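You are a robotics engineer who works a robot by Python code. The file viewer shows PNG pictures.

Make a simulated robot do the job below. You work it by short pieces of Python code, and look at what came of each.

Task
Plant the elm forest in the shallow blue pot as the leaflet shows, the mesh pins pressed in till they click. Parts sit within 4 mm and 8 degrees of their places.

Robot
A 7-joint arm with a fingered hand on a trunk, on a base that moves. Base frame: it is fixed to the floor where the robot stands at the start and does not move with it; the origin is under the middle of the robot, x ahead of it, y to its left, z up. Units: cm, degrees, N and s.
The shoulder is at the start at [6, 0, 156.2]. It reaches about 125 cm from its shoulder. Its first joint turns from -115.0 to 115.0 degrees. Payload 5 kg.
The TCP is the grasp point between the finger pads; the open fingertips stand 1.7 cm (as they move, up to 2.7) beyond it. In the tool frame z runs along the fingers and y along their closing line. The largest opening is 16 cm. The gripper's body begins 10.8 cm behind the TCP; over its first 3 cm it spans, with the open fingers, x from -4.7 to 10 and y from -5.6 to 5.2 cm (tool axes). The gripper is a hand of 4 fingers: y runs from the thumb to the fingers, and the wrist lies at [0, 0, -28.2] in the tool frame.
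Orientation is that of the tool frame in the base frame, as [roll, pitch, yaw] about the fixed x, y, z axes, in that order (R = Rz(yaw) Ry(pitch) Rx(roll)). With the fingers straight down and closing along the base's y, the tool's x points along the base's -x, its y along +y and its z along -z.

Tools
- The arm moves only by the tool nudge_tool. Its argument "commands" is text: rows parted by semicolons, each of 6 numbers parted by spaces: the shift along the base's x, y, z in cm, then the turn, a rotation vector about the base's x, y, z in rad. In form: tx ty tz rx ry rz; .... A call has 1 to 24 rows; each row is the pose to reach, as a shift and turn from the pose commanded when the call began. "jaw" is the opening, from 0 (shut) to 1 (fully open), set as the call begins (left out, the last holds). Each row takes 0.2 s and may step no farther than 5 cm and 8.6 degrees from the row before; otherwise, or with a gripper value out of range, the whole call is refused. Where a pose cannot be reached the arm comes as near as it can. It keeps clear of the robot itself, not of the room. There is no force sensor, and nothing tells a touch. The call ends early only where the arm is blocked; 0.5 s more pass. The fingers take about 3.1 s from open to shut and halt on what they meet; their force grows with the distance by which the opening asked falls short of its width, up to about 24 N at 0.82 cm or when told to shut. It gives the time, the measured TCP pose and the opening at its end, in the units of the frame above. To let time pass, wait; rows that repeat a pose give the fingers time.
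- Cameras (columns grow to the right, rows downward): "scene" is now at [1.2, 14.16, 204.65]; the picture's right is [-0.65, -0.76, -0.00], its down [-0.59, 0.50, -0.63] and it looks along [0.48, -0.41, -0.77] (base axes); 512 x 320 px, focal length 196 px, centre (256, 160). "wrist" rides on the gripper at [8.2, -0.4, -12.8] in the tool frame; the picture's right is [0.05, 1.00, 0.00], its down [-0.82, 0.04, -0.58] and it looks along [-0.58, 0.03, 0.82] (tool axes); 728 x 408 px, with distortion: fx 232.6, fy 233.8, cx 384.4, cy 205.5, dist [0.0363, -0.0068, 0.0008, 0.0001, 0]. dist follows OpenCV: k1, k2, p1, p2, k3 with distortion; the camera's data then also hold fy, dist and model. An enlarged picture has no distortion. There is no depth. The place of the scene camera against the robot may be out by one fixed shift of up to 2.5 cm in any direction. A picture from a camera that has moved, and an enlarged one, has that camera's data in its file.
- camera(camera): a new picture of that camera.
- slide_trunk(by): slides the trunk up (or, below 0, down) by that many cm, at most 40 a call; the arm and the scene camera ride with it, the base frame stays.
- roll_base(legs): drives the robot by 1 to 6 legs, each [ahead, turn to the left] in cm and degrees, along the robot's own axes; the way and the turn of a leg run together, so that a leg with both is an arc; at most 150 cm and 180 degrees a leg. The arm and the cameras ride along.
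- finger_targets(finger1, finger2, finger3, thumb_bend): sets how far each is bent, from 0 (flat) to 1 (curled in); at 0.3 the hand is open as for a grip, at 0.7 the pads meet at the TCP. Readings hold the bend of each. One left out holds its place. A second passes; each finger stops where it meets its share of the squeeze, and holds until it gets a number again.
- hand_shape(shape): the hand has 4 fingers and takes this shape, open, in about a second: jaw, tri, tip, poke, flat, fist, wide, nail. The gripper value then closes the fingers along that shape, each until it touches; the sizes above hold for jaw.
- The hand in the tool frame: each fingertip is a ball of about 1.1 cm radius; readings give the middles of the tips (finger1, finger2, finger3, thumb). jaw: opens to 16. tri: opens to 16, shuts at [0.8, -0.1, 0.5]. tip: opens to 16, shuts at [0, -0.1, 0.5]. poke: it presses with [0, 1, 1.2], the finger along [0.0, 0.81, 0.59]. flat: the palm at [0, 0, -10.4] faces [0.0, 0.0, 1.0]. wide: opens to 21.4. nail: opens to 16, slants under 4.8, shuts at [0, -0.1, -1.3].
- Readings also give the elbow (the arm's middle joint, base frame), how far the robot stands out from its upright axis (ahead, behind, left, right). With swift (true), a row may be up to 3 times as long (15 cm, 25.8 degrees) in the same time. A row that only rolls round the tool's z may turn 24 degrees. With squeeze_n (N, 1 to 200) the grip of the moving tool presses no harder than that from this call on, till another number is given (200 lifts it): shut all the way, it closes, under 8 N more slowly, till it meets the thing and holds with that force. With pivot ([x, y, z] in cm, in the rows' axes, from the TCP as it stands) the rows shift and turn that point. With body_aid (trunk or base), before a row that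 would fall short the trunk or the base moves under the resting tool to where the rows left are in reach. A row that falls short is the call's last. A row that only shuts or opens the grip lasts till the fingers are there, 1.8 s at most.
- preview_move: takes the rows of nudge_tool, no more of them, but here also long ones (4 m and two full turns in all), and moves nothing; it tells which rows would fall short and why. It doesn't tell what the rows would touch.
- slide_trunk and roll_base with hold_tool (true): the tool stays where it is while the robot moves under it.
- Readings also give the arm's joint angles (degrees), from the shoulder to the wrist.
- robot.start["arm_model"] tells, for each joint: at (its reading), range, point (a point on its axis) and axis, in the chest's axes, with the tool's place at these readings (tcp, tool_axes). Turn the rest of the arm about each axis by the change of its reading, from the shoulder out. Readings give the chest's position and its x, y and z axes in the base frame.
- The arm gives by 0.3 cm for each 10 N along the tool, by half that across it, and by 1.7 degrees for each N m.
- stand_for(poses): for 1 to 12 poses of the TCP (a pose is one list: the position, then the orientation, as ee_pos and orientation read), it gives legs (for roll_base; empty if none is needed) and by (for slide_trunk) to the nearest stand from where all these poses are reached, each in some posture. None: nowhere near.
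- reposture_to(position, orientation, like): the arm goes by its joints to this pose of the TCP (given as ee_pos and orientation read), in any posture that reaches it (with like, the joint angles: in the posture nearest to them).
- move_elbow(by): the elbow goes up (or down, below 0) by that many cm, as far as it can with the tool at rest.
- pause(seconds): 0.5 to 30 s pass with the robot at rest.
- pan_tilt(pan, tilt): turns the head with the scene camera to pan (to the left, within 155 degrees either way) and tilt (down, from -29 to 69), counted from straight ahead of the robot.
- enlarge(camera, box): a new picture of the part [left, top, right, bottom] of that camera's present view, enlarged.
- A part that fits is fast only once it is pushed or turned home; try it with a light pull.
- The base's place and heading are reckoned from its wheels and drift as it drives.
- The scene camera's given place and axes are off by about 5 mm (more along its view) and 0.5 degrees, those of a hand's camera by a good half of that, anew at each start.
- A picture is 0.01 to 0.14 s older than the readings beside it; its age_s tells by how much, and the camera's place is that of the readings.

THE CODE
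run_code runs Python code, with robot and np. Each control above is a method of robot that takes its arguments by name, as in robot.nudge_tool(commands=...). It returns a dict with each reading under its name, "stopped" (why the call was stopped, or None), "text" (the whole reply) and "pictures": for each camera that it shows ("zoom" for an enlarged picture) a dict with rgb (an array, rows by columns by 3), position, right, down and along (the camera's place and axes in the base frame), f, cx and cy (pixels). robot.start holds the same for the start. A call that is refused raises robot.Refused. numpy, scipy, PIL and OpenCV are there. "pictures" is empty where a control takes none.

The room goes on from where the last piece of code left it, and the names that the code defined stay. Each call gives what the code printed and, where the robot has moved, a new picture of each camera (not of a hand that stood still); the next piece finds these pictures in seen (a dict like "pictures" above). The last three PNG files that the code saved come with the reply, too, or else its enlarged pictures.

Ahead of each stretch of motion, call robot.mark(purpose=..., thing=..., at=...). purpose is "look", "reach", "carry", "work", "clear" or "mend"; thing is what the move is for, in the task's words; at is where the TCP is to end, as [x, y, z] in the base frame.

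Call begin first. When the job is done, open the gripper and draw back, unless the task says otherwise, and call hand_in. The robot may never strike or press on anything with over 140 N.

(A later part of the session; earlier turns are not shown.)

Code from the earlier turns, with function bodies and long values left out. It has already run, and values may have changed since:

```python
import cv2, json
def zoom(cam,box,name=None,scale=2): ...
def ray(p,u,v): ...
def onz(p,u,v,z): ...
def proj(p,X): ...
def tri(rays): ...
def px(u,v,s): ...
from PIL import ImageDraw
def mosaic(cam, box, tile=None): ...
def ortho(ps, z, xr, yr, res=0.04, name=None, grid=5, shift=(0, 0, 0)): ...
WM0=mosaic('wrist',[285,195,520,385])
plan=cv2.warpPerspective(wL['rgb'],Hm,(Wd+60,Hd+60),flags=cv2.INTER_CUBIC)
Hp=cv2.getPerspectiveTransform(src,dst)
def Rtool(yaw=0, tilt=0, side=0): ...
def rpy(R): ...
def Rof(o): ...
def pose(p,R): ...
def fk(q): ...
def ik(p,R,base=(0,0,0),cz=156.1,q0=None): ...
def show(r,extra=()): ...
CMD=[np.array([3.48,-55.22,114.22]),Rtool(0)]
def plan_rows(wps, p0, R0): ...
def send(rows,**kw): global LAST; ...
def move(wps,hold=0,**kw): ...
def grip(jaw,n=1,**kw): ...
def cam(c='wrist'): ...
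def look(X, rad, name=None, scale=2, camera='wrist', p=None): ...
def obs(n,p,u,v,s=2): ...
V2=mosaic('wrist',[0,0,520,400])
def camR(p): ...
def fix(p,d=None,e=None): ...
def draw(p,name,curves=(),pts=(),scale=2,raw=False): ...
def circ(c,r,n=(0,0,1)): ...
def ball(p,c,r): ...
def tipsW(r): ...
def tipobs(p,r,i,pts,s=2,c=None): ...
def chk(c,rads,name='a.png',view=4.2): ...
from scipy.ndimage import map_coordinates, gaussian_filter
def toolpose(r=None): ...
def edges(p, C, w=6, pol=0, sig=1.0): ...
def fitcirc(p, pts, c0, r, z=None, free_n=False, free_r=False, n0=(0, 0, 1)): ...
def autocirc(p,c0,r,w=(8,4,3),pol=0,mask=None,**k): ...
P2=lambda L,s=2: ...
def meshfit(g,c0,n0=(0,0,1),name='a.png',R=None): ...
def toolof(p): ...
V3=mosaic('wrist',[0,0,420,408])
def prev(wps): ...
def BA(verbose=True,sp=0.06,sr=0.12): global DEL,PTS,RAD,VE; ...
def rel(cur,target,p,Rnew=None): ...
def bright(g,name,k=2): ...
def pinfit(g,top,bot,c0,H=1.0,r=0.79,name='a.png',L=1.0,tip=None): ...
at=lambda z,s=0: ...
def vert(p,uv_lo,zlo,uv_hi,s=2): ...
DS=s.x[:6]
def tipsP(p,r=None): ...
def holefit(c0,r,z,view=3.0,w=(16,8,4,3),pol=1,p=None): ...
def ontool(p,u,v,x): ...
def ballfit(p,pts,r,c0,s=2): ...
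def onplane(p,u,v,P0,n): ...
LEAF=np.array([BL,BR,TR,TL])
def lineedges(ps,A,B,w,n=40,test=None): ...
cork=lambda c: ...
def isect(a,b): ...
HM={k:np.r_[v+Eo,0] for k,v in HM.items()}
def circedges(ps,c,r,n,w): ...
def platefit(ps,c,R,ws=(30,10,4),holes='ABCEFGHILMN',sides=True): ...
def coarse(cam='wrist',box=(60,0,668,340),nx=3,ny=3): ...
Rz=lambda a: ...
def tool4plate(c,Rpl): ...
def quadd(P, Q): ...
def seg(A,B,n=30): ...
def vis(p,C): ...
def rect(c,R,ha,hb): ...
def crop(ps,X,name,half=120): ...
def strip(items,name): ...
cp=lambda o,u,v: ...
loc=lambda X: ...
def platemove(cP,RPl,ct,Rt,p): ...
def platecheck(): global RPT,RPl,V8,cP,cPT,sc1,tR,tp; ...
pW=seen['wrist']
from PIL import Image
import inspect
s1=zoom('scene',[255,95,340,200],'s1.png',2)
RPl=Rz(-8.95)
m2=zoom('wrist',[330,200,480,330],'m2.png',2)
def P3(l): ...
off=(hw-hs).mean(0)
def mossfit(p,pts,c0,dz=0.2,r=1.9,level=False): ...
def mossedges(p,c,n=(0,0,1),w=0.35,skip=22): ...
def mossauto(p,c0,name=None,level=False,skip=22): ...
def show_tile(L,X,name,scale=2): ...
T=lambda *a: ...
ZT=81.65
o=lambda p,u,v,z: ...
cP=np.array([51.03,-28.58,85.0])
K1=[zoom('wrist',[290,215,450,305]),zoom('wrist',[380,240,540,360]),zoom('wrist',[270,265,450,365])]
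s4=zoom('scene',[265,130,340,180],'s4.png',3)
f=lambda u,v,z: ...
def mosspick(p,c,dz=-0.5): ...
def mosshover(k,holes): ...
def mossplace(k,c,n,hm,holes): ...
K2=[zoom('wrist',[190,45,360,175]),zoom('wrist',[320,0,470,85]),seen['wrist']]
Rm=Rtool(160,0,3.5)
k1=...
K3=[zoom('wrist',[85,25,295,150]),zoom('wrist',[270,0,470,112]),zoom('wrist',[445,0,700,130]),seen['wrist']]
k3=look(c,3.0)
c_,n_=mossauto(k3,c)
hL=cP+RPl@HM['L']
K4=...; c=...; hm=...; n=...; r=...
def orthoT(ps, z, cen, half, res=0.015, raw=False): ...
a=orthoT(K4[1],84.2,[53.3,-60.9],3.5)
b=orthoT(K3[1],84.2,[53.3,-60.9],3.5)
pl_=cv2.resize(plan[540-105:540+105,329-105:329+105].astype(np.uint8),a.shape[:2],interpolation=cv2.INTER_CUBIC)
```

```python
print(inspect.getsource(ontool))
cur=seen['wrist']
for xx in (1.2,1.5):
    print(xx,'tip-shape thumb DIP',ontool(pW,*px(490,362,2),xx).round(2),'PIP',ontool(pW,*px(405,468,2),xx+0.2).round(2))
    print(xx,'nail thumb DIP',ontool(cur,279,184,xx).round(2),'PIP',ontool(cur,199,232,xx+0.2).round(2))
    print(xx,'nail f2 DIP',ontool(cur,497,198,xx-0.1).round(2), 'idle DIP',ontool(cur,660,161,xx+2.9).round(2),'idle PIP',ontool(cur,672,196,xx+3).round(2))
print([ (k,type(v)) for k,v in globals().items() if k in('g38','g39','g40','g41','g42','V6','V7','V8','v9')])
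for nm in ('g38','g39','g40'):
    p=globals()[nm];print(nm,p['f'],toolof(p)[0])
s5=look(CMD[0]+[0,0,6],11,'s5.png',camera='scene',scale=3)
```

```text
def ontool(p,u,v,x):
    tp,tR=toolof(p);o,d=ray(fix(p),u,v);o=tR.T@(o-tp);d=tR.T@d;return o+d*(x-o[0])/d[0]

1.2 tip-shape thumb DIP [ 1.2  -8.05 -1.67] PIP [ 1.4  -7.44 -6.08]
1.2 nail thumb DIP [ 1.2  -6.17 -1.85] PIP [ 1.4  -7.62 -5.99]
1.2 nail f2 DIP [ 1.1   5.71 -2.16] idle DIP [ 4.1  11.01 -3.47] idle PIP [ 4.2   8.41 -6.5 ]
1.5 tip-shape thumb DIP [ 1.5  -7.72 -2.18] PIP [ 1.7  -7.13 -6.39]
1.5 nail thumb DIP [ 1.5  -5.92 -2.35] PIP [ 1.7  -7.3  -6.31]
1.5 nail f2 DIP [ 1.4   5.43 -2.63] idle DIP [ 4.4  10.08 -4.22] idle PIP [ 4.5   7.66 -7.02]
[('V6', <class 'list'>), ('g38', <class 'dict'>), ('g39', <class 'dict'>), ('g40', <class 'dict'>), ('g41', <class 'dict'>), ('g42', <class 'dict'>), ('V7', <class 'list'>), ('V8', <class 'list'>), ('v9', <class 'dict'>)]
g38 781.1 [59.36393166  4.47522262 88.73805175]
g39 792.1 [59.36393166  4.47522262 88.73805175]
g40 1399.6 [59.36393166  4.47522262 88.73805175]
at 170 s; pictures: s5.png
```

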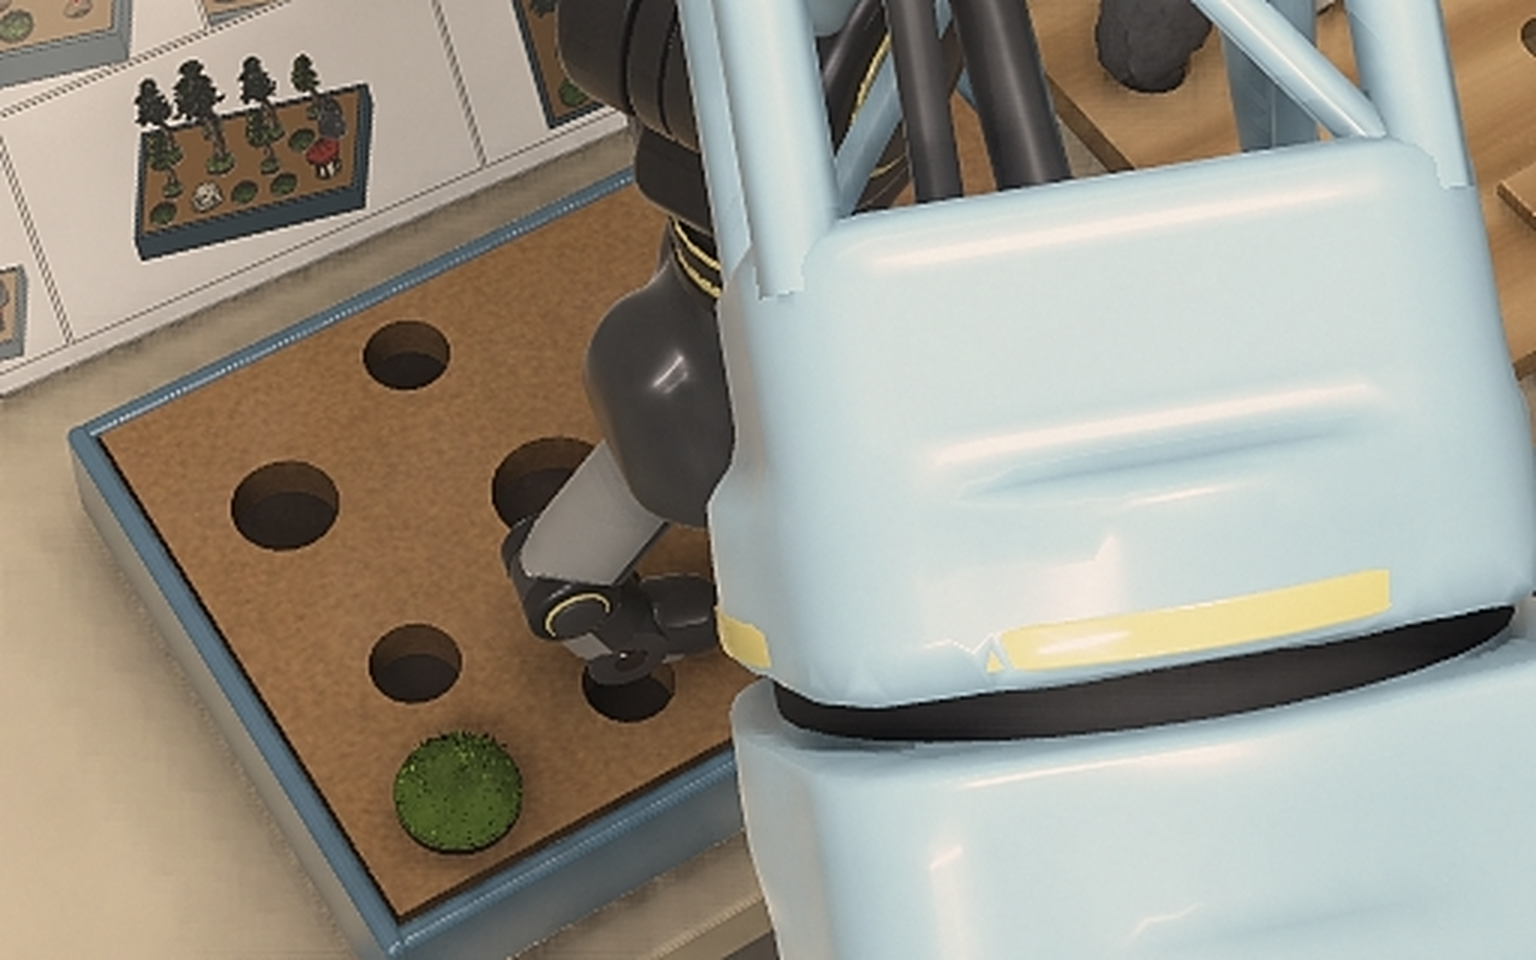

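```python
def sray(p,u,v,sc):
    o,d=ray(fix(p,DS),(u+0.5)/sc-0.5,(v+0.5)/sc-0.5);return o+off,d
def wray(p,u,v,sc=2,sh=(0,0,0)):
    o,d=ray(fix(p),(u+0.5)/sc-0.5,(v+0.5)/sc-0.5);return o+np.array(sh),d
sh2=(-0.07,0.03,0)
for nm,(us,vs),(uw,vw) in [('t1',(298,313),(763,637)),('t2',(450,240),(555,528)),('t3',(595,170),(308,400)),('lantern peg top',(738,229),(567,316))]:
    print(nm,tri([sray(s4,us,vs,3),wray(m2,uw,vw,2,sh2)]))
# all stored pictures that see the tree crowns
def views(X,minres=10):
    out=[];seenid=set()
    for nm,val in list(globals().items()):
        L=val if isinstance(val,list) else [val]
        for i,p in enumerate(L):
            if isinstance(p,dict) and 'rgb' in p and 'position' in p and id(p) not in seenid:
                seenid.add(id(p));d=np.array(X)-np.array(p['position'])
                if d@np.array(p['along'])>0:
                    u,v=proj(p,np.array(X,float));H,W=p['rgb'].shape[:2];res=p['f']/np.linalg.norm(d)
                    if 20<u<W-20 and 20<v<H-20 and res>minres: out.append((round(float(res),1),int(round(np.degrees(np.arcsin(-d[2]/np.linalg.norm(d))))),int(round(np.degrees(np.arctan2(d[1],d[0])))),nm,i))
    return sorted(out,reverse=True)
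print(views([60.3,-61,89]));print(views([68,-64,92]))
```

```text
t1 (array([ 61.52484726, -54.87552257,  83.12440766]), [0.03784618115440491, 0.03784618115439115])
t2 (array([ 60.60061505, -61.5334533 ,  83.08411448]), [0.04488205733064141, 0.044882057330631386])
t3 (array([ 59.6844349 , -68.09092413,  83.07970499]), [0.048034690610299184, 0.048034690610287895])
lantern peg top (array([ 52.6656467 , -67.09278586,  86.18072636]), [0.04886542469384886, 0.04886542469387269])
[(50.7, 18, 10, 'V3', 13), (50.6, 18, 10, 'V3', 12), (47.6, 29, -6, 'V2', 11), (29.6, 27, 38, 'V10', 11), (22.4, 46, -16, 'K2', 2), (18.7, 30, -5, 'WM0', 1), (18.6, 30, -5, 'wD', 0), (18.5, 30, -5, 'wC', 0)]
[(40.2, 18, -10, 'V2', 4), (26.8, 19, 26, 'V10', 7), (17.5, 26, -7, 'WM0', 2), (17.3, 26, -7, 'wD', 0)]
at 170 s; pictures: none, as the robot has not moved
```

```python
def orthoV(ps,cen,hw,z0,z1,res=0.03,az=None,dsfix=None):
    # vertical plane through cen, facing the first camera (or azimuth az); up = z
    ps=ps if isinstance(ps,list) else [ps]
    cen=np.array(cen,float)[:2]
    if az is None: d=cen-np.array(ps[0]['position'])[:2];az=np.degrees(np.arctan2(d[1],d[0]))
    rt=np.array([np.sin(np.radians(az)),-np.cos(np.radians(az)),0])
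    Z,S=np.meshgrid(np.arange(z1,z0,-res),np.arange(-hw,hw,res),indexing='ij')
    P=np.r_[cen,0]+S[...,None]*rt+Z[...,None]*np.array([0,0,1.])
    out=np.zeros(Z.shape+(3,),np.uint8);best=np.full(Z.shape,-1.)
    for p in ps:
        q=fix(p) if dsfix is None else fix(p,DS);uv=proj(q,P-(0 if dsfix is None else off)).astype(np.float32);H,W=p['rgb'].shape[:2]
        m=np.minimum(np.minimum(uv[...,0],W-1-uv[...,0]),np.minimum(uv[...,1],H-1-uv[...,1]))
        m[((P-np.array(p['position']))@np.array(p['along']))<=0]=-1
        im=cv2.remap(p['rgb'],uv[...,0],uv[...,1],cv2.INTER_CUBIC);s=(m>best)&(m>=0);out[s]=im[s];best[s]=m[s]
    im=Image.fromarray(out);d=ImageDraw.Draw(im,'RGBA')
    for z in np.arange(np.ceil(z0/2)*2,z1,2): v=(z1-z)/res;d.line([(0,v),(im.width,v)],fill=(255,255,0,60));d.text((2,v),'%g'%z,fill=(255,255,0,255))
    for s in np.arange(-np.floor(hw/2)*2,hw,2): u=(s+hw)/res;d.line([(u,0),(u,im.height)],fill=(255,255,0,60));d.text((u+2,2),'%g'%s,fill=(255,255,0,255))
    return np.array(im)
Image.fromarray(orthoV(WM0,[60.14,-64.8],17,80,102,res=0.025,az=-8.4)).save('a.png')
Image.fromarray(orthoV(V2,[60.14,-64.8],17,80,102,res=0.025,az=-8.4)).save('b.png')
Image.fromarray(orthoV(V3,[60.14,-64.8],17,80,102,res=0.025,az=-8.4)).save('c.png')
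print(WM0[0]['position'],V2[0]['position'],V3[0]['position'])
```

```text
[ -4.71 -55.7  127.05] [ 34.32 -58.31 103.3 ] [ 33.99 -65.6   97.91]
at 170 s; pictures: a.png, b.png, c.png
```

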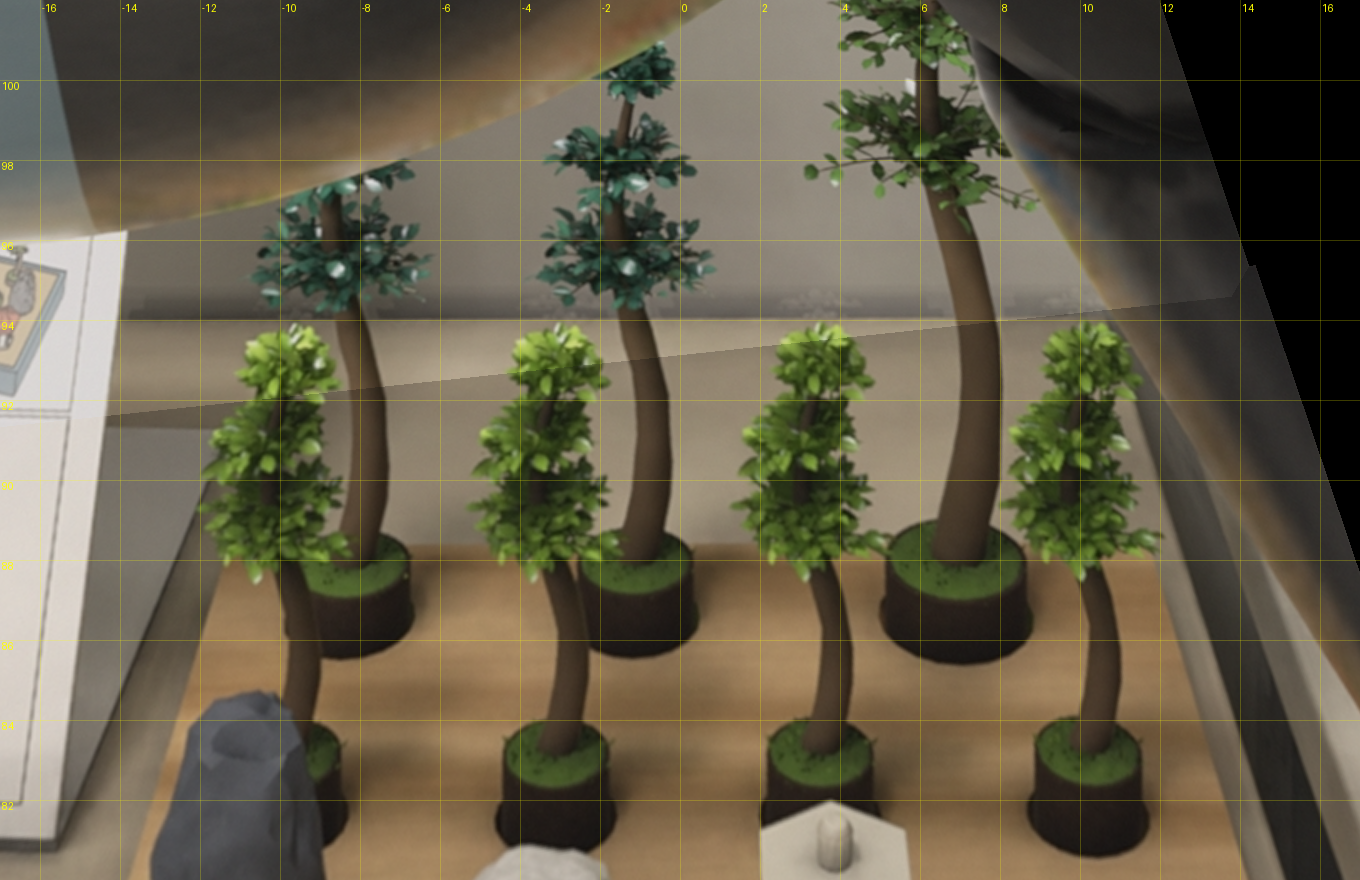

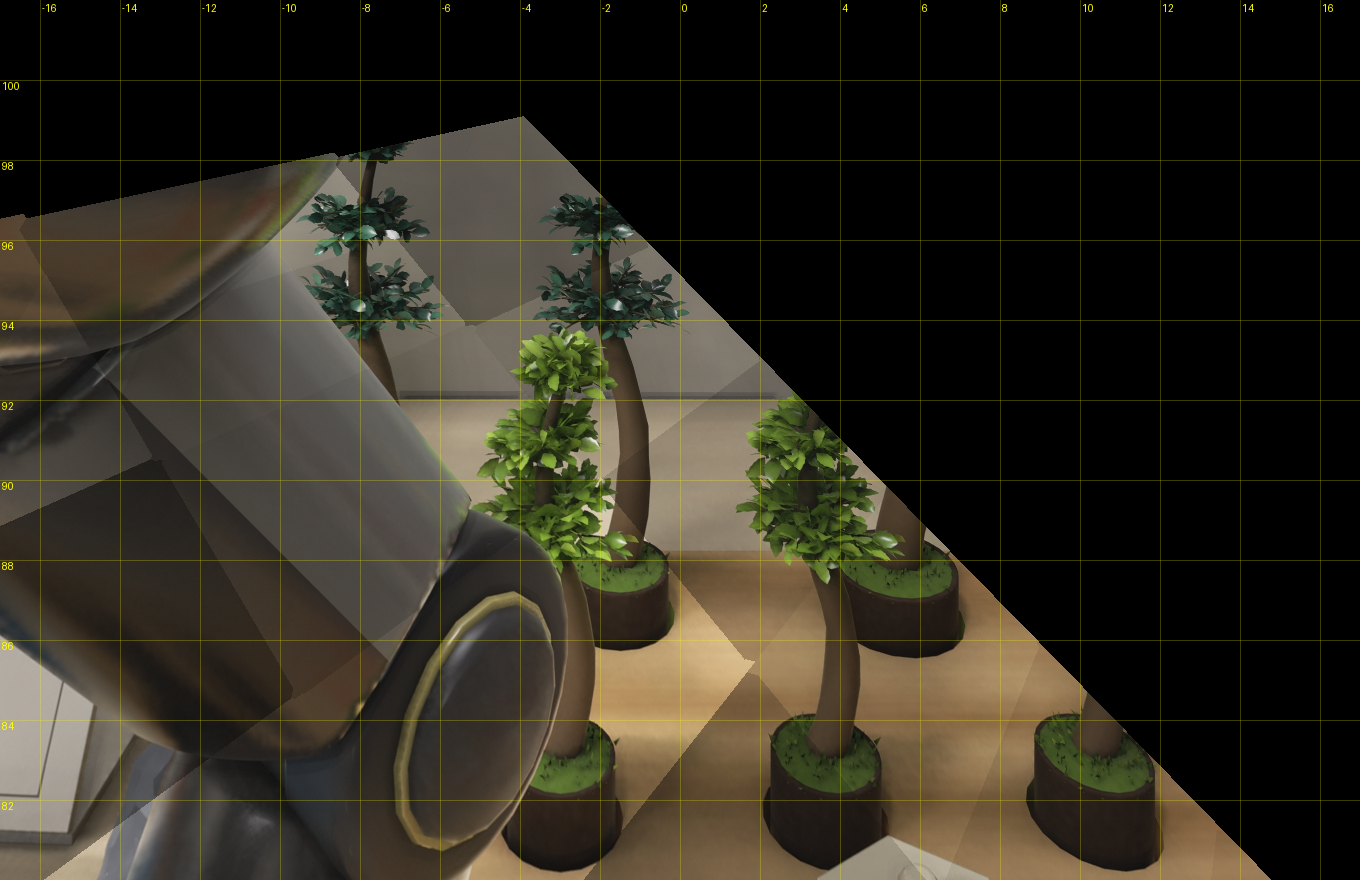

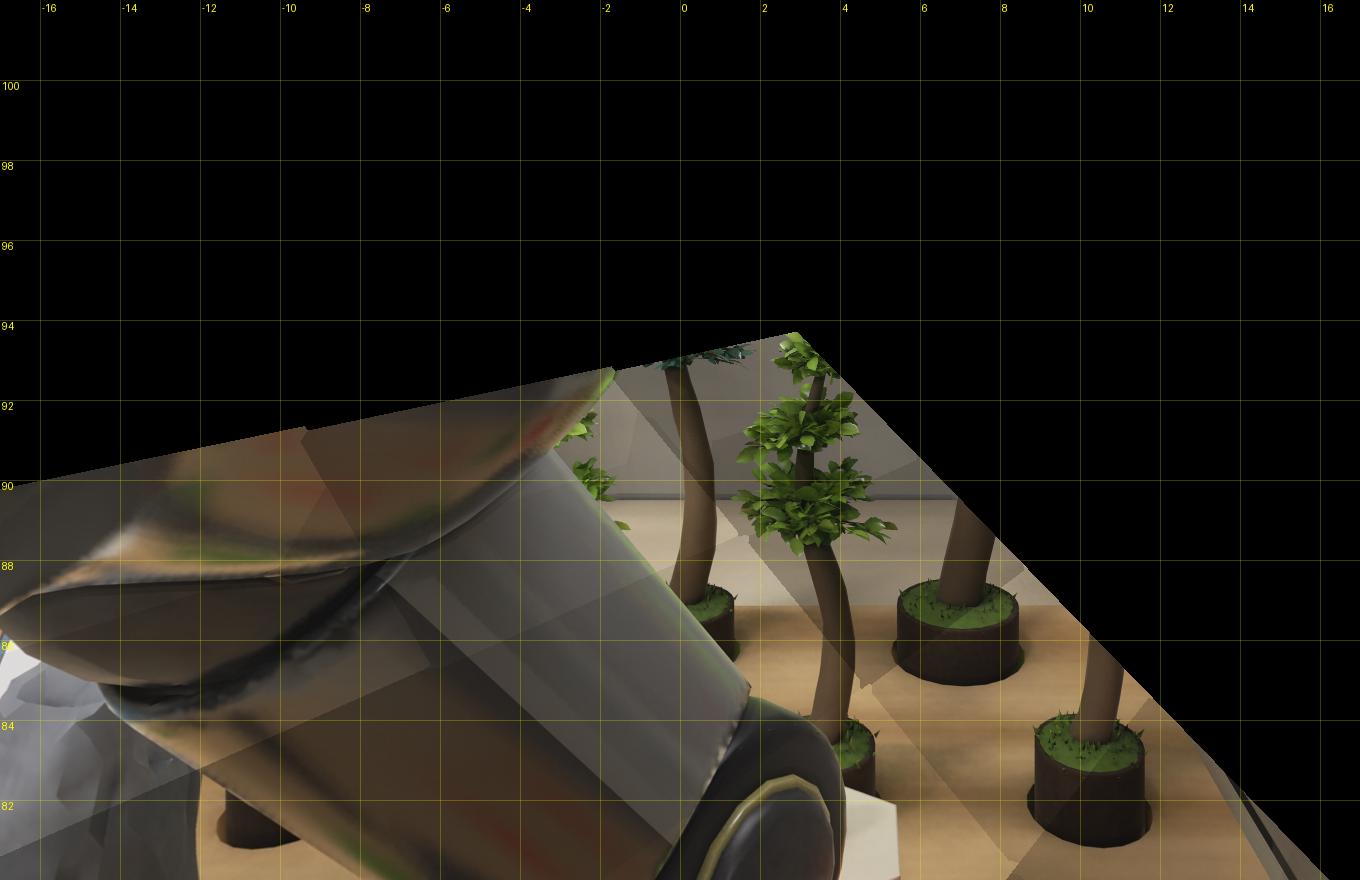

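```python
az=np.radians(-8.4);rt=np.array([np.sin(az),-np.cos(az),0]);fw=np.array([np.cos(az),np.sin(az),0])
def pray(p,u,v):
    X=np.array([60.14,-64.8,0])+(u*0.025-17)*rt+[0,0,102-v*0.025];o=np.array(fix(p)['position']);d=X-o;return o,d/np.linalg.norm(d)
print('med2 plug',tri([pray(WM0[0],638,560),pray(V2[0],612,565),pray(V3[0],684,603)]))
print('large plug',tri([pray(WM0[0],956,558),pray(V2[0],897,566),pray(V3[0],958,602)]))
def hit(o,d,z): return (o+d*(z-o[2])/d[2]).round(2)
print('med1',hit(*pray(WM0[0],351,563),83.15),hit(*sray(s4,181,170,3),83.15))
print('med2',hit(*pray(WM0[0],638,560),83.15),'large',hit(*pray(WM0[0],956,558),83.15))
print('t4',hit(*sray(s4,738,103,3),83.1),hit(*pray(V3[0],1090,742),83.15))
def vh(o,d,xy):
    t=((np.array(xy)-o[:2])@d[:2])/(d[:2]@d[:2]);return (o+t*d).round(2)
for nm,uv,xy in [('med top',(640,45),(68.6,-64.8)),('med crown bottom',(630,285),(68.6,-64.8)),('large crown bottom',(940,175),(67.5,-73.5))]:
    print(nm,vh(*pray(WM0[0],*uv),xy))
for nm,uv,xy in [('large top',(497,70),(67.5,-73.5)),('med2 top',(422,140),(68.6,-64.8)),('med1 top',(362,165),(69.6,-56.8)),('dark rock top',(438,322),(54.2,-54.4))]:
    print(nm,vh(*sray(s1,*uv,2),xy))
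print('dark rock top',tri([wray(K4[0],260,172,1),wray(K3[0],962-728,170,1),wray(K2[0],272,600-409,1)]))
print('dark rock hole',o(m2,910,435,ZT),o(m2,1041,410,ZT),o(m2,980,382,ZT))
```

```text
med2 plug (array([ 67.78335568, -64.62804267,  83.52293328]), [0.054435325667399705, 0.14191482779178913, 0.1437008370531224])
large plug (array([ 65.67423806, -73.25254211,  83.98667324]), [0.03907069483241113, 0.10271380918531421, 0.07383795168723589])
med1 [ 69.36 -56.75  83.15] [ 69.37 -56.59  83.15]
med2 [ 68.32 -64.73  83.15] large [ 67.11 -73.6   83.15]
t4 [ 58.72 -74.72  83.1 ] [ 59.15 -75.13  83.15]
med top [ 68.6  -64.82  97.51]
med crown bottom [ 68.63 -64.54  90.74]
large crown bottom [ 67.56 -73.24  93.75]
large top [ 67.47 -73.52 103.17]
med2 top [ 68.9  -64.55  97.61]
med1 top [ 69.84 -56.58  97.88]
dark rock top [ 54.65 -54.05  88.02]
dark rock top (array([ 55.17906857, -55.09996236,  88.94236102]), [0.051781126243721054, 0.026741670273768836, 0.05595026188362644])
dark rock hole [ 55.47 -55.26  81.65] [ 53.31 -53.2   81.65] [ 53.35 -55.11  81.65]
at 170 s; pictures: none, as the robot has not moved
```

```python
def ik2(B,D,L1,L2,sgn):
    d=D-B;L=min(np.linalg.norm(d),L1+L2-1e-3);u=d/np.linalg.norm(d);a=(L1*L1-L2*L2+L*L)/(2*L);h=np.sqrt(max(L1*L1-a*a,0));n=np.array([u[1],-u[0]])
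    if n[0]*sgn<0:n=-n
    return B+a*u+h*n
def chain(x,P,Rr,lab,n=4):
    o=[]
    for i in range(len(P)-1):
        for t in np.linspace(0,1,n,endpoint=False): o.append((x,*(P[i]*(1-t)+P[i+1]*t),Rr[i]*(1-t)+Rr[i+1]*t,lab if i or t>0.3 else lab+0.5))
    o.append((x,*P[-1],Rr[-1],lab));return o
TD={'tip':((-0.8,-2.4),(0.9,-2.7)),'nail':((-2.45,-0.7),(2.3,-1.1))}
def hand(h,shape='tip',idle=(0,1)):
    zt=(0.4,0.55) if shape=='tip' else (-1.35,-1.2)
    T=np.array([-(h+1.3),zt[0]]);D=T+TD[shape][0];B=np.array([-3.9,-11.]);S=chain(0,[T,D,ik2(B,D,6.0,4.25,-1),B],[1.2,1.4,1.7,1.8],1)
    T=np.array([h+1.1,zt[1]]);D=T+TD[shape][1];B=np.array([4.7,-11.]);S+=chain(0,[T,D,ik2(B,D,5.6,4.0,1),B],[1.07,1.2,1.4,1.6],2)
    for x in (3,-3):
        for i in idle:
            T=np.array([[12.45,-1.45],[10.05,0.2]][i]);S+=chain(x,[T,T+(B-T)*0.25,T+(B-T)*0.58,B],[1.07,1.2,1.4,1.6],3,3)
    for x in (-3.3,-1.1,1.1,3.3):
        for y in (-4,-2,0,2,4):
            if abs(x)>2 and y<-3: continue
            for z in (-12.1,-15): S.append((x,y,z,1.75,4))
    S+=[(8.6,-0.4,-13.4,1.7,5),(6.5,-0.4,-14.5,1.2,5),(8.2,-0.4,-15.5,1.2,5)]
    S+=[(0,0,z,r,6) for z,r in ((-18,4.2),(-21,4.2),(-24,4.6),(-28,5.8))]
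    return np.array(S)
# obstacles: stacked upright cylinders (r,z0,z1) over the surface, offsets along b
SH={'moss':[(1.9,0,0.9,0),(1.3,0.9,1.3,0)],'white':[(2.25,0,2.8,0),(1.7,2.8,3.5,0)],'dark':[(2.2,0,5.6,0),(1.8,5.6,7.4,0)],
    'lantern':[(2.1,0,1.3,0),(1.9,1.3,3.9,0),(0.45,3.9,4.8,0)],'roof':[(2.7,0,1.1,0),(1.4,1.1,1.7,0),(0.5,1.7,2.6,0)],
    'small':[(1.35,0,1.6,0),(0.5,1.6,7,-0.4),(1.9,6.8,8.9,0.3),(1.55,8.9,10.6,0.4),(1.15,10.6,12.2,0.1)],
    'medium':[(1.65,0,1.9,0),(0.6,1.9,9,-0.4),(2.5,8.9,11.5,0.4),(2.1,11.5,14,0.5),(1.3,14,16.2,0.1)],
    'large':[(2.0,0,2.3,0),(0.75,2.3,12,-0.5),(3.4,11.8,15.3,0.7),(2.7,15.3,18.8,0.8),(1.7,18.8,22,0.2)]}
TRAY={'dark':('dark',[54.4,-54.25,81.65]),'white':('white',[53.45,-60.75,81.65]),'lantern':('lantern',[52.55,-67.25,81.65]),'roof':('roof',[51.35,-73.13,81.65]),
      's1':('small',[61.5,-54.95,81.65]),'s2':('small',[60.57,-61.55,81.65]),'s3':('small',[59.63,-68.12,81.65]),'s4':('small',[58.7,-74.72,81.65]),
      'm1':('medium',[69.1,-56.7,81.65]),'m2':('medium',[68.0,-64.6,81.65]),'big':('large',[66.4,-73.4,81.65])}
cP=np.array([51.02,-28.58,85.0]);HW=lambda k:cP+RPl@HM[k]
POT={k:('moss',HW(k)) for k in 'FJLM'}
LQ=np.array(LEAF,float);print(LQ)
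def sdf_box(P,c,R,hs):
    q=np.abs((P-c)@R)-hs;return np.linalg.norm(np.maximum(q,0),axis=-1)+np.minimum(q.max(-1),0)
e1=LQ[1]-LQ[0];e1/=np.linalg.norm(e1);e2=LQ[3]-LQ[0];e2-=e1*(e2@e1);hL_=np.linalg.norm(e2)/2;e2/=2*hL_
BOX={'pot':(np.array([50.96,-28.56,82.6]),RPl,np.array([11,17,2.4])),'tray':(np.array([54.6,-64.3,81]),Rz(-8.3),np.array([19.1,13.5,0.65])),
     'table':(np.array([64,-30,78.3]),RPl,np.array([26.5,75,2.0])),'leaf':(LQ.mean(0),np.c_[e1,e2,np.cross(e1,e2)],np.array([21.2,hL_,0.3]))}
OTHER={'red':([(3.3,0,11,0)],[61,-85,80.3]),'yellow':([(3.3,0,14,0)],[69,-84.5,80.3])}
def clear(S,p,R,items,own=None,detail=False):
    P=p+S[:,:3]@R.T;res={}
    for k,(kind,c) in items.items():
        m=np.full(len(P),1e9)
        for r,z0,z1,ob in (SH[kind] if isinstance(kind,str) else kind):
            dr=np.linalg.norm(P[:,:2]-(np.array(c)[:2]+ob*RPl[:2,1]),axis=1)-r;dz=np.maximum(c[2]+z0-P[:,2],P[:,2]-c[2]-z1)
            m=np.minimum(m,np.hypot(np.maximum(dr,0),np.maximum(dz,0))+np.minimum(np.maximum(dr,dz),0))
        res[k]=m-S[:,3]
    for k,b in BOX.items(): res[k]=sdf_box(P,*b)-S[:,3]
    if own in res: res[own]=np.where(S[:,4]%1==0.5,9,res[own])
    out={k:(float(v.min()),int(S[v.argmin(),4])) for k,v in res.items()}
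    if detail: return sorted([(round(v[0],2),k,v[1]) for k,v in out.items()])[:4]
    return min(v[0] for k,v in out.items() if k!=own), (out[own][0] if own in out else 9)
print([ (vh(*sray(s1,*uv,2),xy)) for uv,xy in []], hit(*sray(s1,592,215,2),82.8),hit(*sray(s1,533,162,2),82.8),hit(*sray(s1,585,140,2),82.8),hit(*sray(s1,642,198,2),81),hit(*sray(s1,418,126,2),80.3))
```

```text
[[ 71.21047202  -7.84123376  80.35      ]
 [ 63.21144255 -49.26043479  80.35      ]
 [ 77.79718829 -51.56006534 107.40577773]
 [ 85.88828658 -11.31946163 107.70933004]]
[] [ 57.96 -84.46  82.8 ] [ 69.  -86.4  82.8] [ 67.61 -94.68  82.8 ] [ 57.02 -93.42  81.  ] [ 85.33 -82.93  80.3 ]
at 170 s; pictures: none, as the robot has not moved
```

```python
OTHER={'red':([(3.3,0,11,0)],[58,-84.5,80.3]),'yellow':([(3.3,0,14,0)],[69,-86.4,80.3])}
def evalg(name,hole,R,gz,hc,ho,shape='tip',gofs=(0,0),tray=None,pot=None,dzs=(0,1,2,3.5,5,7,9),detail=False,dest=None):
    tray=dict(TRAY if tray is None else tray);pot=dict(POT if pot is None else pot);kind,c=tray[name]
    zt=0.48 if shape=='tip' else -1.28
    g=np.r_[RPl[:2,:2]@np.array(gofs,float),gz]-R@[0,-0.1,zt]
    So,Sc=hand(ho,shape,(0,)),hand(hc,shape)
    A={**tray,**pot,**OTHER};B={k:v for k,v in A.items() if k!=name};d=HW(hole) if dest is None else np.array(dest);B2={**B,name:(kind,d)}
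    if detail:
        print(' pick open',clear(So,c+g,R,A,name,True));print(' pick shut',clear(Sc,c+g,R,A,name,True));print(' place open',clear(So,d+g,R,B2,name,True));print(' place shut',clear(Sc,d+g,R,B2,name,True))
    cp=min(min(clear(So,c+g+[0,0,z],R,A,name)[0] for z in dzs),clear(Sc,c+g,R,B)[0],clear(Sc,c+g+[0,0,2],R,B)[0])
    cq=min(min(clear(So,d+g+[0,0,z],R,B2,name)[0] for z in dzs),min(clear(Sc,d+g+[0,0,z],R,B)[0] for z in (0,2,4)))
    return round(cp,2),round(cq,2),round(clear(Sc,c+g,R,A,name)[1],2)
def search(name,hole,gz,hc,ho,yaws=range(-30,200,10),tilts=(0,),sides=(0,),top=12,**k):
    o=[]
    for y in yaws:
        for t in tilts:
            for s in sides:
                e=evalg(name,hole,Rtool(y,t,s),gz,hc,ho,**k);o.append((min(e[:2]),y,t,s,e))
    o.sort(reverse=True)
    for x in o[:top]: print(x)
    return o
o_=search('dark','G',4.8,1.9,2.9,top=24)
T2={k:v for k,v in TRAY.items() if k!='dark'};P2_={**POT,'G':('dark',HW('G'))}
o_=search('white','K',1.9,2.0,2.8,yaws=range(100,180,5),tilts=(-15,0,10),sides=(0,5),tray=T2,pot=P2_)
```

```text
(1.46, 130, 0, 0, (1.46, 3.05, 0.09))
(1.33, 140, 0, 0, (1.33, 2.73, 0.09))
(0.66, 20, 0, 0, (0.66, 2.46, 0.09))
(0.66, 10, 0, 0, (0.66, 2.36, 0.09))
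(0.66, -30, 0, 0, (0.66, 2.48, 0.09))
(0.5, -20, 0, 0, (0.5, 2.37, 0.09))
(0.49, 120, 0, 0, (0.49, 3.37, 0.09))
(0.44, 0, 0, 0, (0.44, 2.36, 0.09))
(0.4, 150, 0, 0, (0.4, 2.49, 0.09))
(0.38, 170, 0, 0, (0.38, 2.38, 0.09))
(0.38, -10, 0, 0, (0.38, 2.36, 0.09))
(0.36, 160, 0, 0, (0.36, 2.39, 0.09))
(-0.15, 60, 0, 0, (-0.15, 2.71, 0.09))
(-0.16, 30, 0, 0, (-0.16, 2.69, 0.09))
(-0.42, 50, 0, 0, (-0.42, 2.76, 0.09))
(-0.47, 180, 0, 0, (-0.47, 2.38, 0.09))
(-0.5, 110, 0, 0, (-0.5, 3.65, 0.09))
(-0.62, 40, 0, 0, (-0.62, 3.03, 0.09))
(-1.06, 70, 0, 0, (-1.06, 2.88, 0.09))
(-1.23, 190, 0, 0, (-1.23, 2.38, 0.09))
(-1.49, 100, 0, 0, (-1.49, 3.66, 0.09))
(-2.13, 80, 0, 0, (-2.13, 3.66, 0.09))
(-2.17, 90, 0, 0, (-2.17, 3.66, 0.09))
(0.44, 140, -15, 5, (0.44, 0.44, 0.16))
(0.39, 135, -15, 5, (0.39, 0.44, 0.16))
(0.36, 145, -15, 5, (0.44, 0.36, 0.16))
(0.32, 135, -15, 0, (0.32, 0.46, 0.11))
(0.32, 130, -15, 0, (0.32, 0.75, 0.11))
(0.26, 145, 0, 5, (0.26, 0.34, 0.15))
(0.23, 150, -15, 5, (0.32, 0.23, 0.16))
(0.23, 140, 0, 0, (0.23, 0.23, 0.1))
(0.22, 140, -15, 0, (0.32, 0.22, 0.11))
(0.03, 155, -15, 5, (0.03, 0.06, 0.16))
(0.03, 145, -15, 0, (0.32, 0.03, 0.11))
(0.01, 125, -15, 0, (0.01, 0.76, 0.11))
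at 170 s; pictures: none, as the robot has not moved
```

```python
from scipy import ndimage as ndi
def segdark(p):
    im=gaussian_filter(p['rgb'].astype(float),(1,1,0));R_,G_,B_=im[...,0],im[...,1],im[...,2]
    m=(G_-R_<4.5)&(R_-B_<0.12*R_+2)&(R_<135)
    return ndi.binary_fill_holes(ndi.binary_closing(ndi.binary_opening(m,iterations=2),iterations=3))
def hull(views_,cen,half,z0,z1,res=0.06):
    g=np.arange(-half,half,res);zs=np.arange(z0,z1,0.25)
    Z,A,B=np.meshgrid(zs,-g,-g,indexing='ij');P=np.r_[cen[:2],0]+A[...,None]*RPl[:,0]+B[...,None]*RPl[:,1]+Z[...,None]*[0,0,1.]
    occ=np.ones(Z.shape,bool)
    for q,m in views_:
        uv=np.round(proj(q,P)).astype(int);H,W=m.shape;ins=(uv[...,0]>=4)&(uv[...,0]<W-4)&(uv[...,1]>=4)&(uv[...,1]<H-4)
        occ&=~ins|m[np.clip(uv[...,1],0,H-1),np.clip(uv[...,0],0,W-1)]
    return occ,zs,A[0],B[0]
def shifted(q,d): q=dict(q);q['position']=np.array(q['position'])+d;return q
ps=[K2[0],K3[0],K4[0],m2,K1[1],s4]
ms=[segdark(p) for p in ps]
vs=[(fix(p),m) for p,m in zip(ps[:-1],ms)]+[(shifted(fix(s4,DS),off),ms[-1])]
occ,zs,A_,B_=hull(vs,np.array([54.4,-54.25]),3,82,89.6)
for z,o2 in list(zip(zs,occ))[::2]:
    if o2.any(): print(z,'cen',A_[o2].mean().round(2),B_[o2].mean().round(2),'a',A_[o2].min().round(2),A_[o2].max().round(2),'b',B_[o2].min().round(2),B_[o2].max().round(2))
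tile=lambda p,m: cv2.resize(np.where(m[...,None],p['rgb']//2+np.array([100,0,0],np.uint8),p['rgb']),(480,270))
ts=[tile(p,m) for p,m in zip(ps,ms)]
sl=np.hstack([cv2.resize((occ[i]*255).astype(np.uint8),(240,240)) for i in (4,10,14,18,22,26)])
Image.fromarray(np.vstack([np.hstack(ts[:3]),np.hstack(ts[3:]),np.repeat(sl[...,None],3,2)])).save('a.png')
```

```text
82.0 cen -0.63 0.04 a -1.14 0.84 b -1.2 0.42
82.5 cen -0.51 1.34 a -1.08 0.36 b -0.78 2.16
83.0 cen -0.56 1.46 a -1.38 1.38 b -1.02 2.46
83.5 cen -0.16 1.41 a -1.5 1.92 b -1.14 2.76
84.0 cen 0.06 1.17 a -1.56 1.92 b -1.68 3.0
84.5 cen 0.09 0.94 a -1.62 1.92 b -1.92 3.0
85.0 cen 0.06 0.74 a -2.94 1.86 b -1.98 3.0
85.5 cen 0.09 0.51 a -2.88 1.8 b -2.1 3.0
86.0 cen 0.14 0.36 a -1.5 1.8 b -2.04 2.7
86.5 cen 0.21 0.25 a -1.44 1.74 b -1.98 2.4
87.0 cen 0.26 0.14 a -1.38 1.74 b -1.86 2.1
87.5 cen 0.27 0.09 a -1.32 1.68 b -1.5 1.8
88.0 cen 0.13 0.09 a -1.2 1.26 b -1.2 1.44
88.5 cen -0.08 0.08 a -0.96 1.26 b -0.84 1.14
89.0 cen -0.11 -0.09 a -0.78 0.72 b -0.54 0.36
at 170 s; pictures: a.png
```

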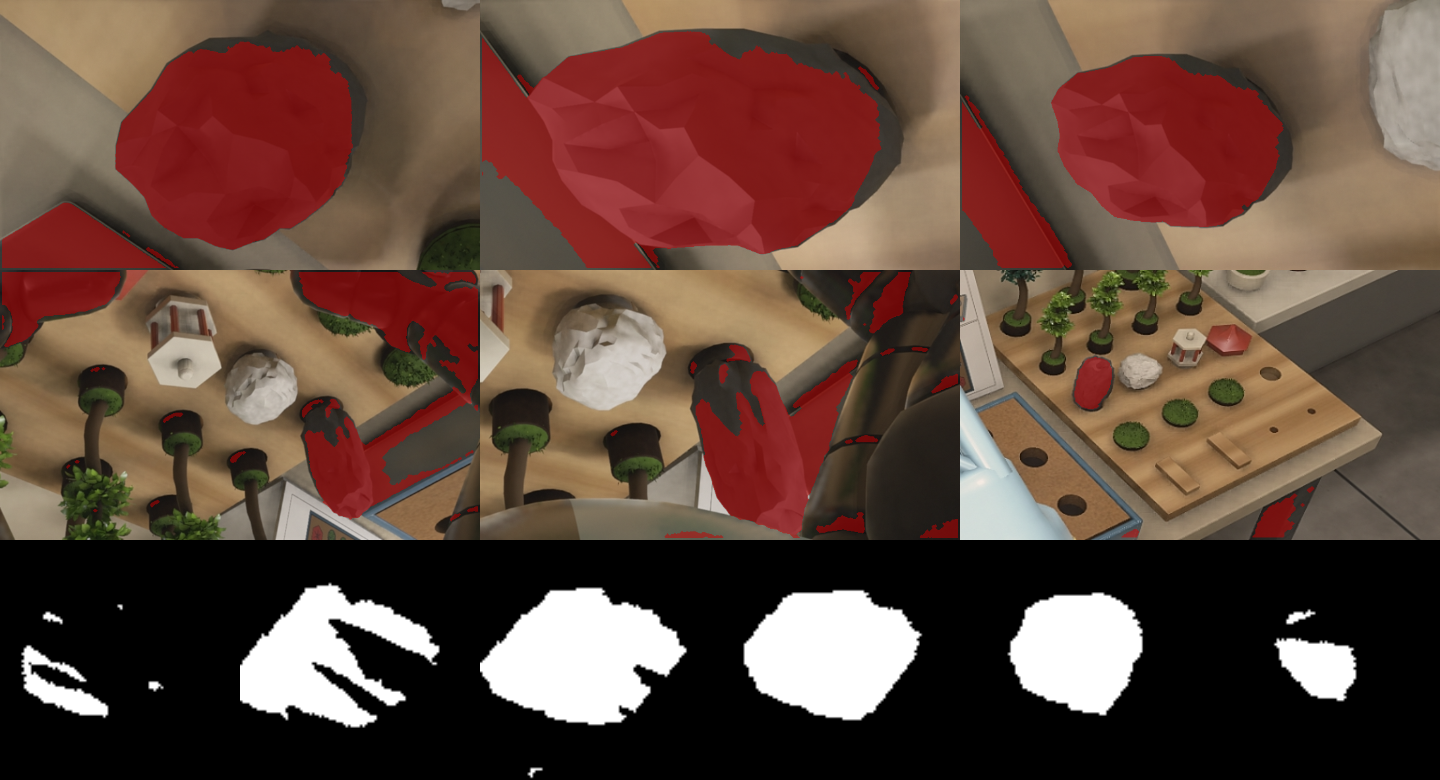

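```python
p0=CMD[0].copy()
robot.mark(purpose="clear", thing="moss", at=[44.5,-28.5,90.5])
r=move([(p0+[0,0,1.8],None,1.8),(p0+[0.5,-1.4,5.2],Rtool(156,0,2),3.5)])
robot.mark(purpose="reach", thing="dark rock", at=[54.5,-54.3,86.5])
r=robot.hand_shape(shape='tip');show(r)
Rd=Rtool(135,0,0)
r=move([([50.5,-45,94],Rtool(140,0,0),3.0,1.5),([54.45,-54.3,93.5],Rd,2.6,1.0),([54.45,-54.3,90.5],Rd,1.6)],jaw=0.37)
d1=look([54.4,-54.25,85.5],4.5,'d1.png');print(toolof(d1)[0])
```

```text
t 171.1 pos [44.44, -28.35, 90.5] ori [178.1, 0.2, -23.9] gap 4.89 stopped None
 tips [[3.02, 12.46, -1.51], [0.02, 3.52, -1.14], [-2.99, 12.25, -1.24], [0.04, -3.72, -1.39]] bend [0.02, 0.62, 0.03, 0.45] q [24.1, 44.0, -12.8, 129.2, -136.0, -10.2, -143.0] chest [0.07, -0.04, 130.29]
 cmd [ 44.47 -28.53  90.53] err [-0.03  0.18 -0.03] [0.17 0.14 0.1 ]
t 172.0 pos [44.41, -28.36, 90.48] ori [178.0, 0.2, -23.9] gap 15.87 stopped None
 tips [[3.02, 12.46, -1.51], [0.09, 8.86, 0.64], [-2.99, 12.25, -1.24], [-0.01, -9.08, 0.49]] bend [0.02, 0.31, 0.03, 0.32] q [23.9, 44.1, -12.9, 129.2, -136.0, -10.2, -142.9] chest [0.03, -0.04, 130.29]
t 174.9 pos [54.46, -54.44, 90.42] ori [-179.8, -0.1, -44.9] gap 5.88 stopped None
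 tips [[3.02, 12.31, -1.31], [-0.05, 3.75, 0.59], [-2.99, 12.31, -1.27], [-0.01, -4.28, 0.44]] bend [0.02, 0.56, 0.02, 0.55] q [29.0, 60.1, -28.6, 90.6, -139.4, -40.1, -122.5] chest [0.01, -0.05, 130.3]
 cmd [ 54.45 -54.3   90.5 ] err [ 0.01 -0.14 -0.08] [ 0.07 -0.21  0.1 ]
[ 54.41824293 -54.37997223  90.38300712]
at 175 s; pictures: scene, wrist, d1.png
```

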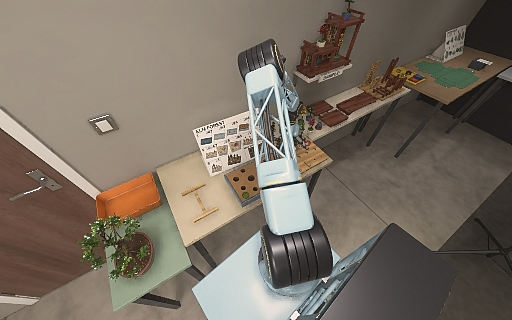

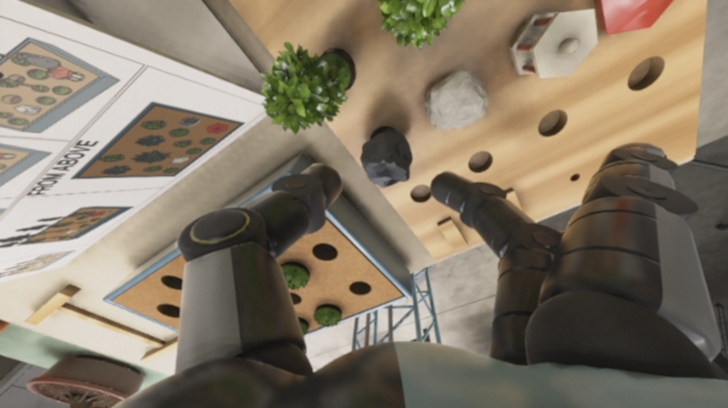

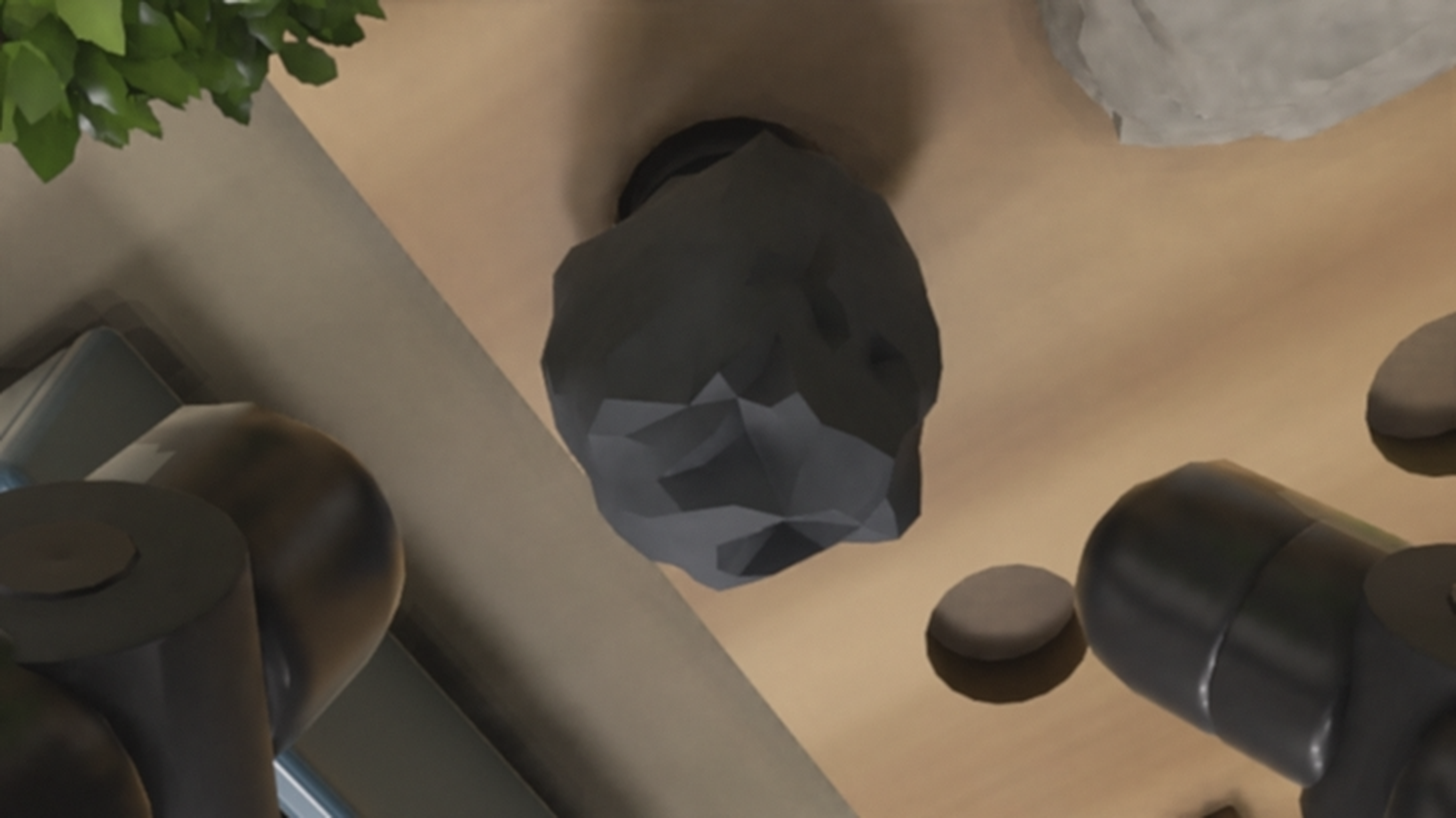

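```python
cur=seen['wrist']
K5=[zoom('wrist',[230,30,400,140]),zoom('wrist',[350,0,490,70]),zoom('wrist',[395,60,520,140]),zoom('wrist',[490,0,690,95]),cur]
c,n,rr,e=fitcirc(d1,P2([(618,215),(622,195),(640,165),(665,143),(690,130),(720,120),(745,117),(775,122),(800,134)]),[54.4,-54.25,81.65],1.52,z=81.65,free_r=True);print(c,rr,e)
cD,n,rr,e=fitcirc(d1,P2([(618,215),(622,195),(640,165),(665,143),(690,130),(720,120),(745,117),(775,122),(800,134)]),[54.4,-54.25,81.65],1.52,z=81.65);print(cD,e)
tp,tR=toolof(d1)
for uv in [(542,360),(555,272),(942,365),(921,512),(597,508)]:
    o_,d_=wray(d1,*uv);t=((cD-o_)@tR[:,0])/(d_@tR[:,0]);X=o_+t*d_;print(uv,'y',((X-cD)@tR[:,1]).round(2),'z',X[2].round(2))
print('thumb DIP',ontool(cur,291,183,1.35).round(2),'PIP',ontool(cur,215,228,1.55).round(2),'f2 DIP',ontool(cur,492,191,1.2).round(2),'f2 PIP',ontool(cur,548,236,1.4).round(2))
```

```text
[ 54.53659363 -54.07654919  81.65      ] 1.5580609718961904 0.010144587698931673
[ 54.58087382 -54.09119637  81.65      ] 0.010916178981382751
(542, 360) y -2.1 z 85.46
(555, 272) y -2.17 z 82.96
(942, 365) y 2.22 z 85.09
(921, 512) y 1.7 z 88.46
(597, 508) y -1.32 z 88.67
thumb DIP [ 1.35 -5.47 -1.94] PIP [ 1.55 -7.03 -5.9 ] f2 DIP [ 1.2   5.61 -1.61] f2 PIP [ 1.4   6.46 -5.44]
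at 175 s; pictures: 810_zoom.png, 811_zoom.png, 812_zoom.png
```

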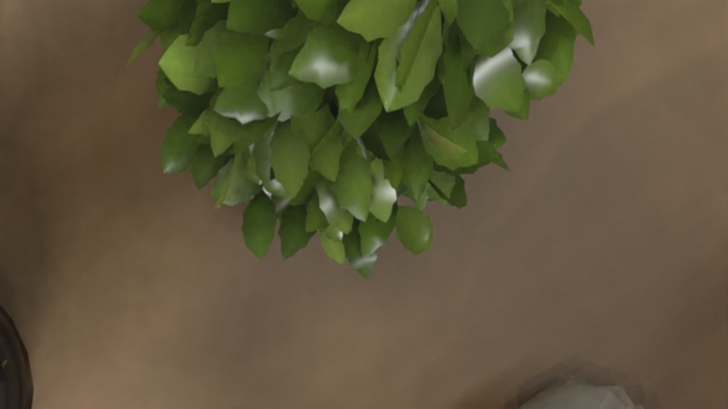

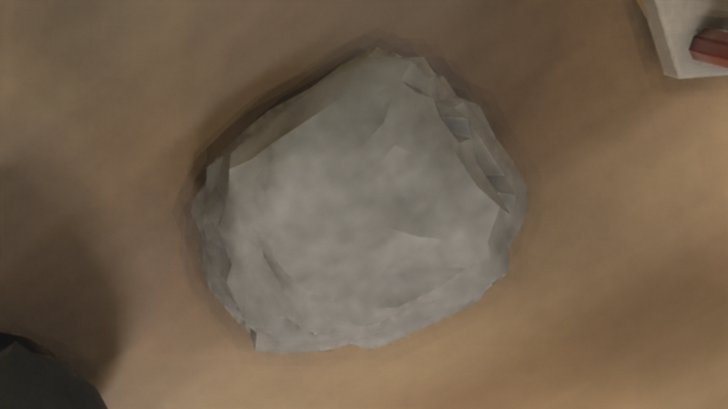

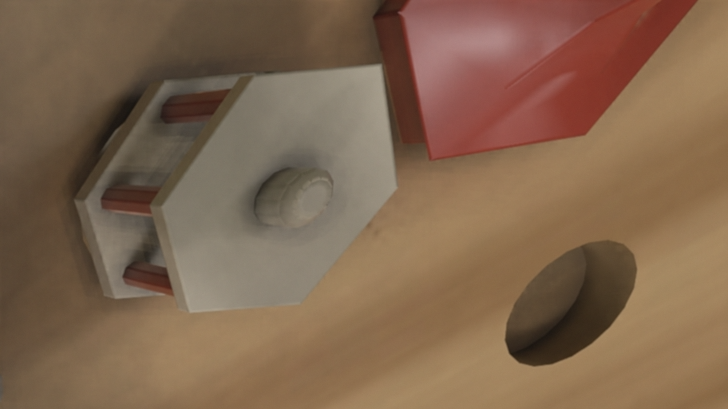

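```python
TD['tip']=((-1.2,-2.35),(1.85,-2.2))
tgt=np.array([54.55,-54.1,86.35])+Rd@[0,0.25,0]
pn,Rn=rel(toolof(d1)[0],tgt,d1);print(pn)
r=move([(pn+[0,0,2.7],None,1.4),(pn,None,1.4)])
d2=look([54.5,-54.1,85.2],4.0)
r=grip(0.0,squeeze_n=8)
d3=look([54.5,-54.1,85.2],4.0)
Image.fromarray(np.hstack([d2['rgb'],d3['rgb']])).save('d3.png')
```

```text
[ 54.40498037 -54.19680446  86.46699288]
t 176.0 pos [54.36, -54.15, 86.22] ori [-179.8, -0.2, -44.9] gap 5.9 stopped None
 tips [[3.02, 12.31, -1.31], [0.07, 4.08, 0.59], [-2.99, 12.31, -1.27], [0.05, -4.15, 0.42]] bend [0.02, 0.55, 0.02, 0.55] q [29.9, 63.4, -27.0, 89.6, -137.8, -37.5, -123.6] chest [0.02, -0.03, 130.3]
 cmd [ 54.4  -54.2   86.47] err [-0.04  0.05 -0.25] [ 0.   -0.28  0.1 ]
t 177.5 pos [54.36, -54.18, 86.19] ori [-179.8, -0.2, -44.9] gap 3.48 stopped None
 tips [[2.96, 11.92, -0.98], [-0.07, 2.73, 0.55], [-3.01, 12.08, -1.03], [0.0, -3.07, 0.4]] bend [0.05, 0.62, 0.05, 0.61] q [29.9, 63.4, -27.0, 89.6, -137.8, -37.5, -123.6] chest [0.04, -0.05, 130.29]
 cmd [ 54.4  -54.2   86.47] err [-0.04  0.02 -0.28] [ 0.   -0.28  0.1 ]
at 177 s; pictures: scene, wrist, d3.png
```

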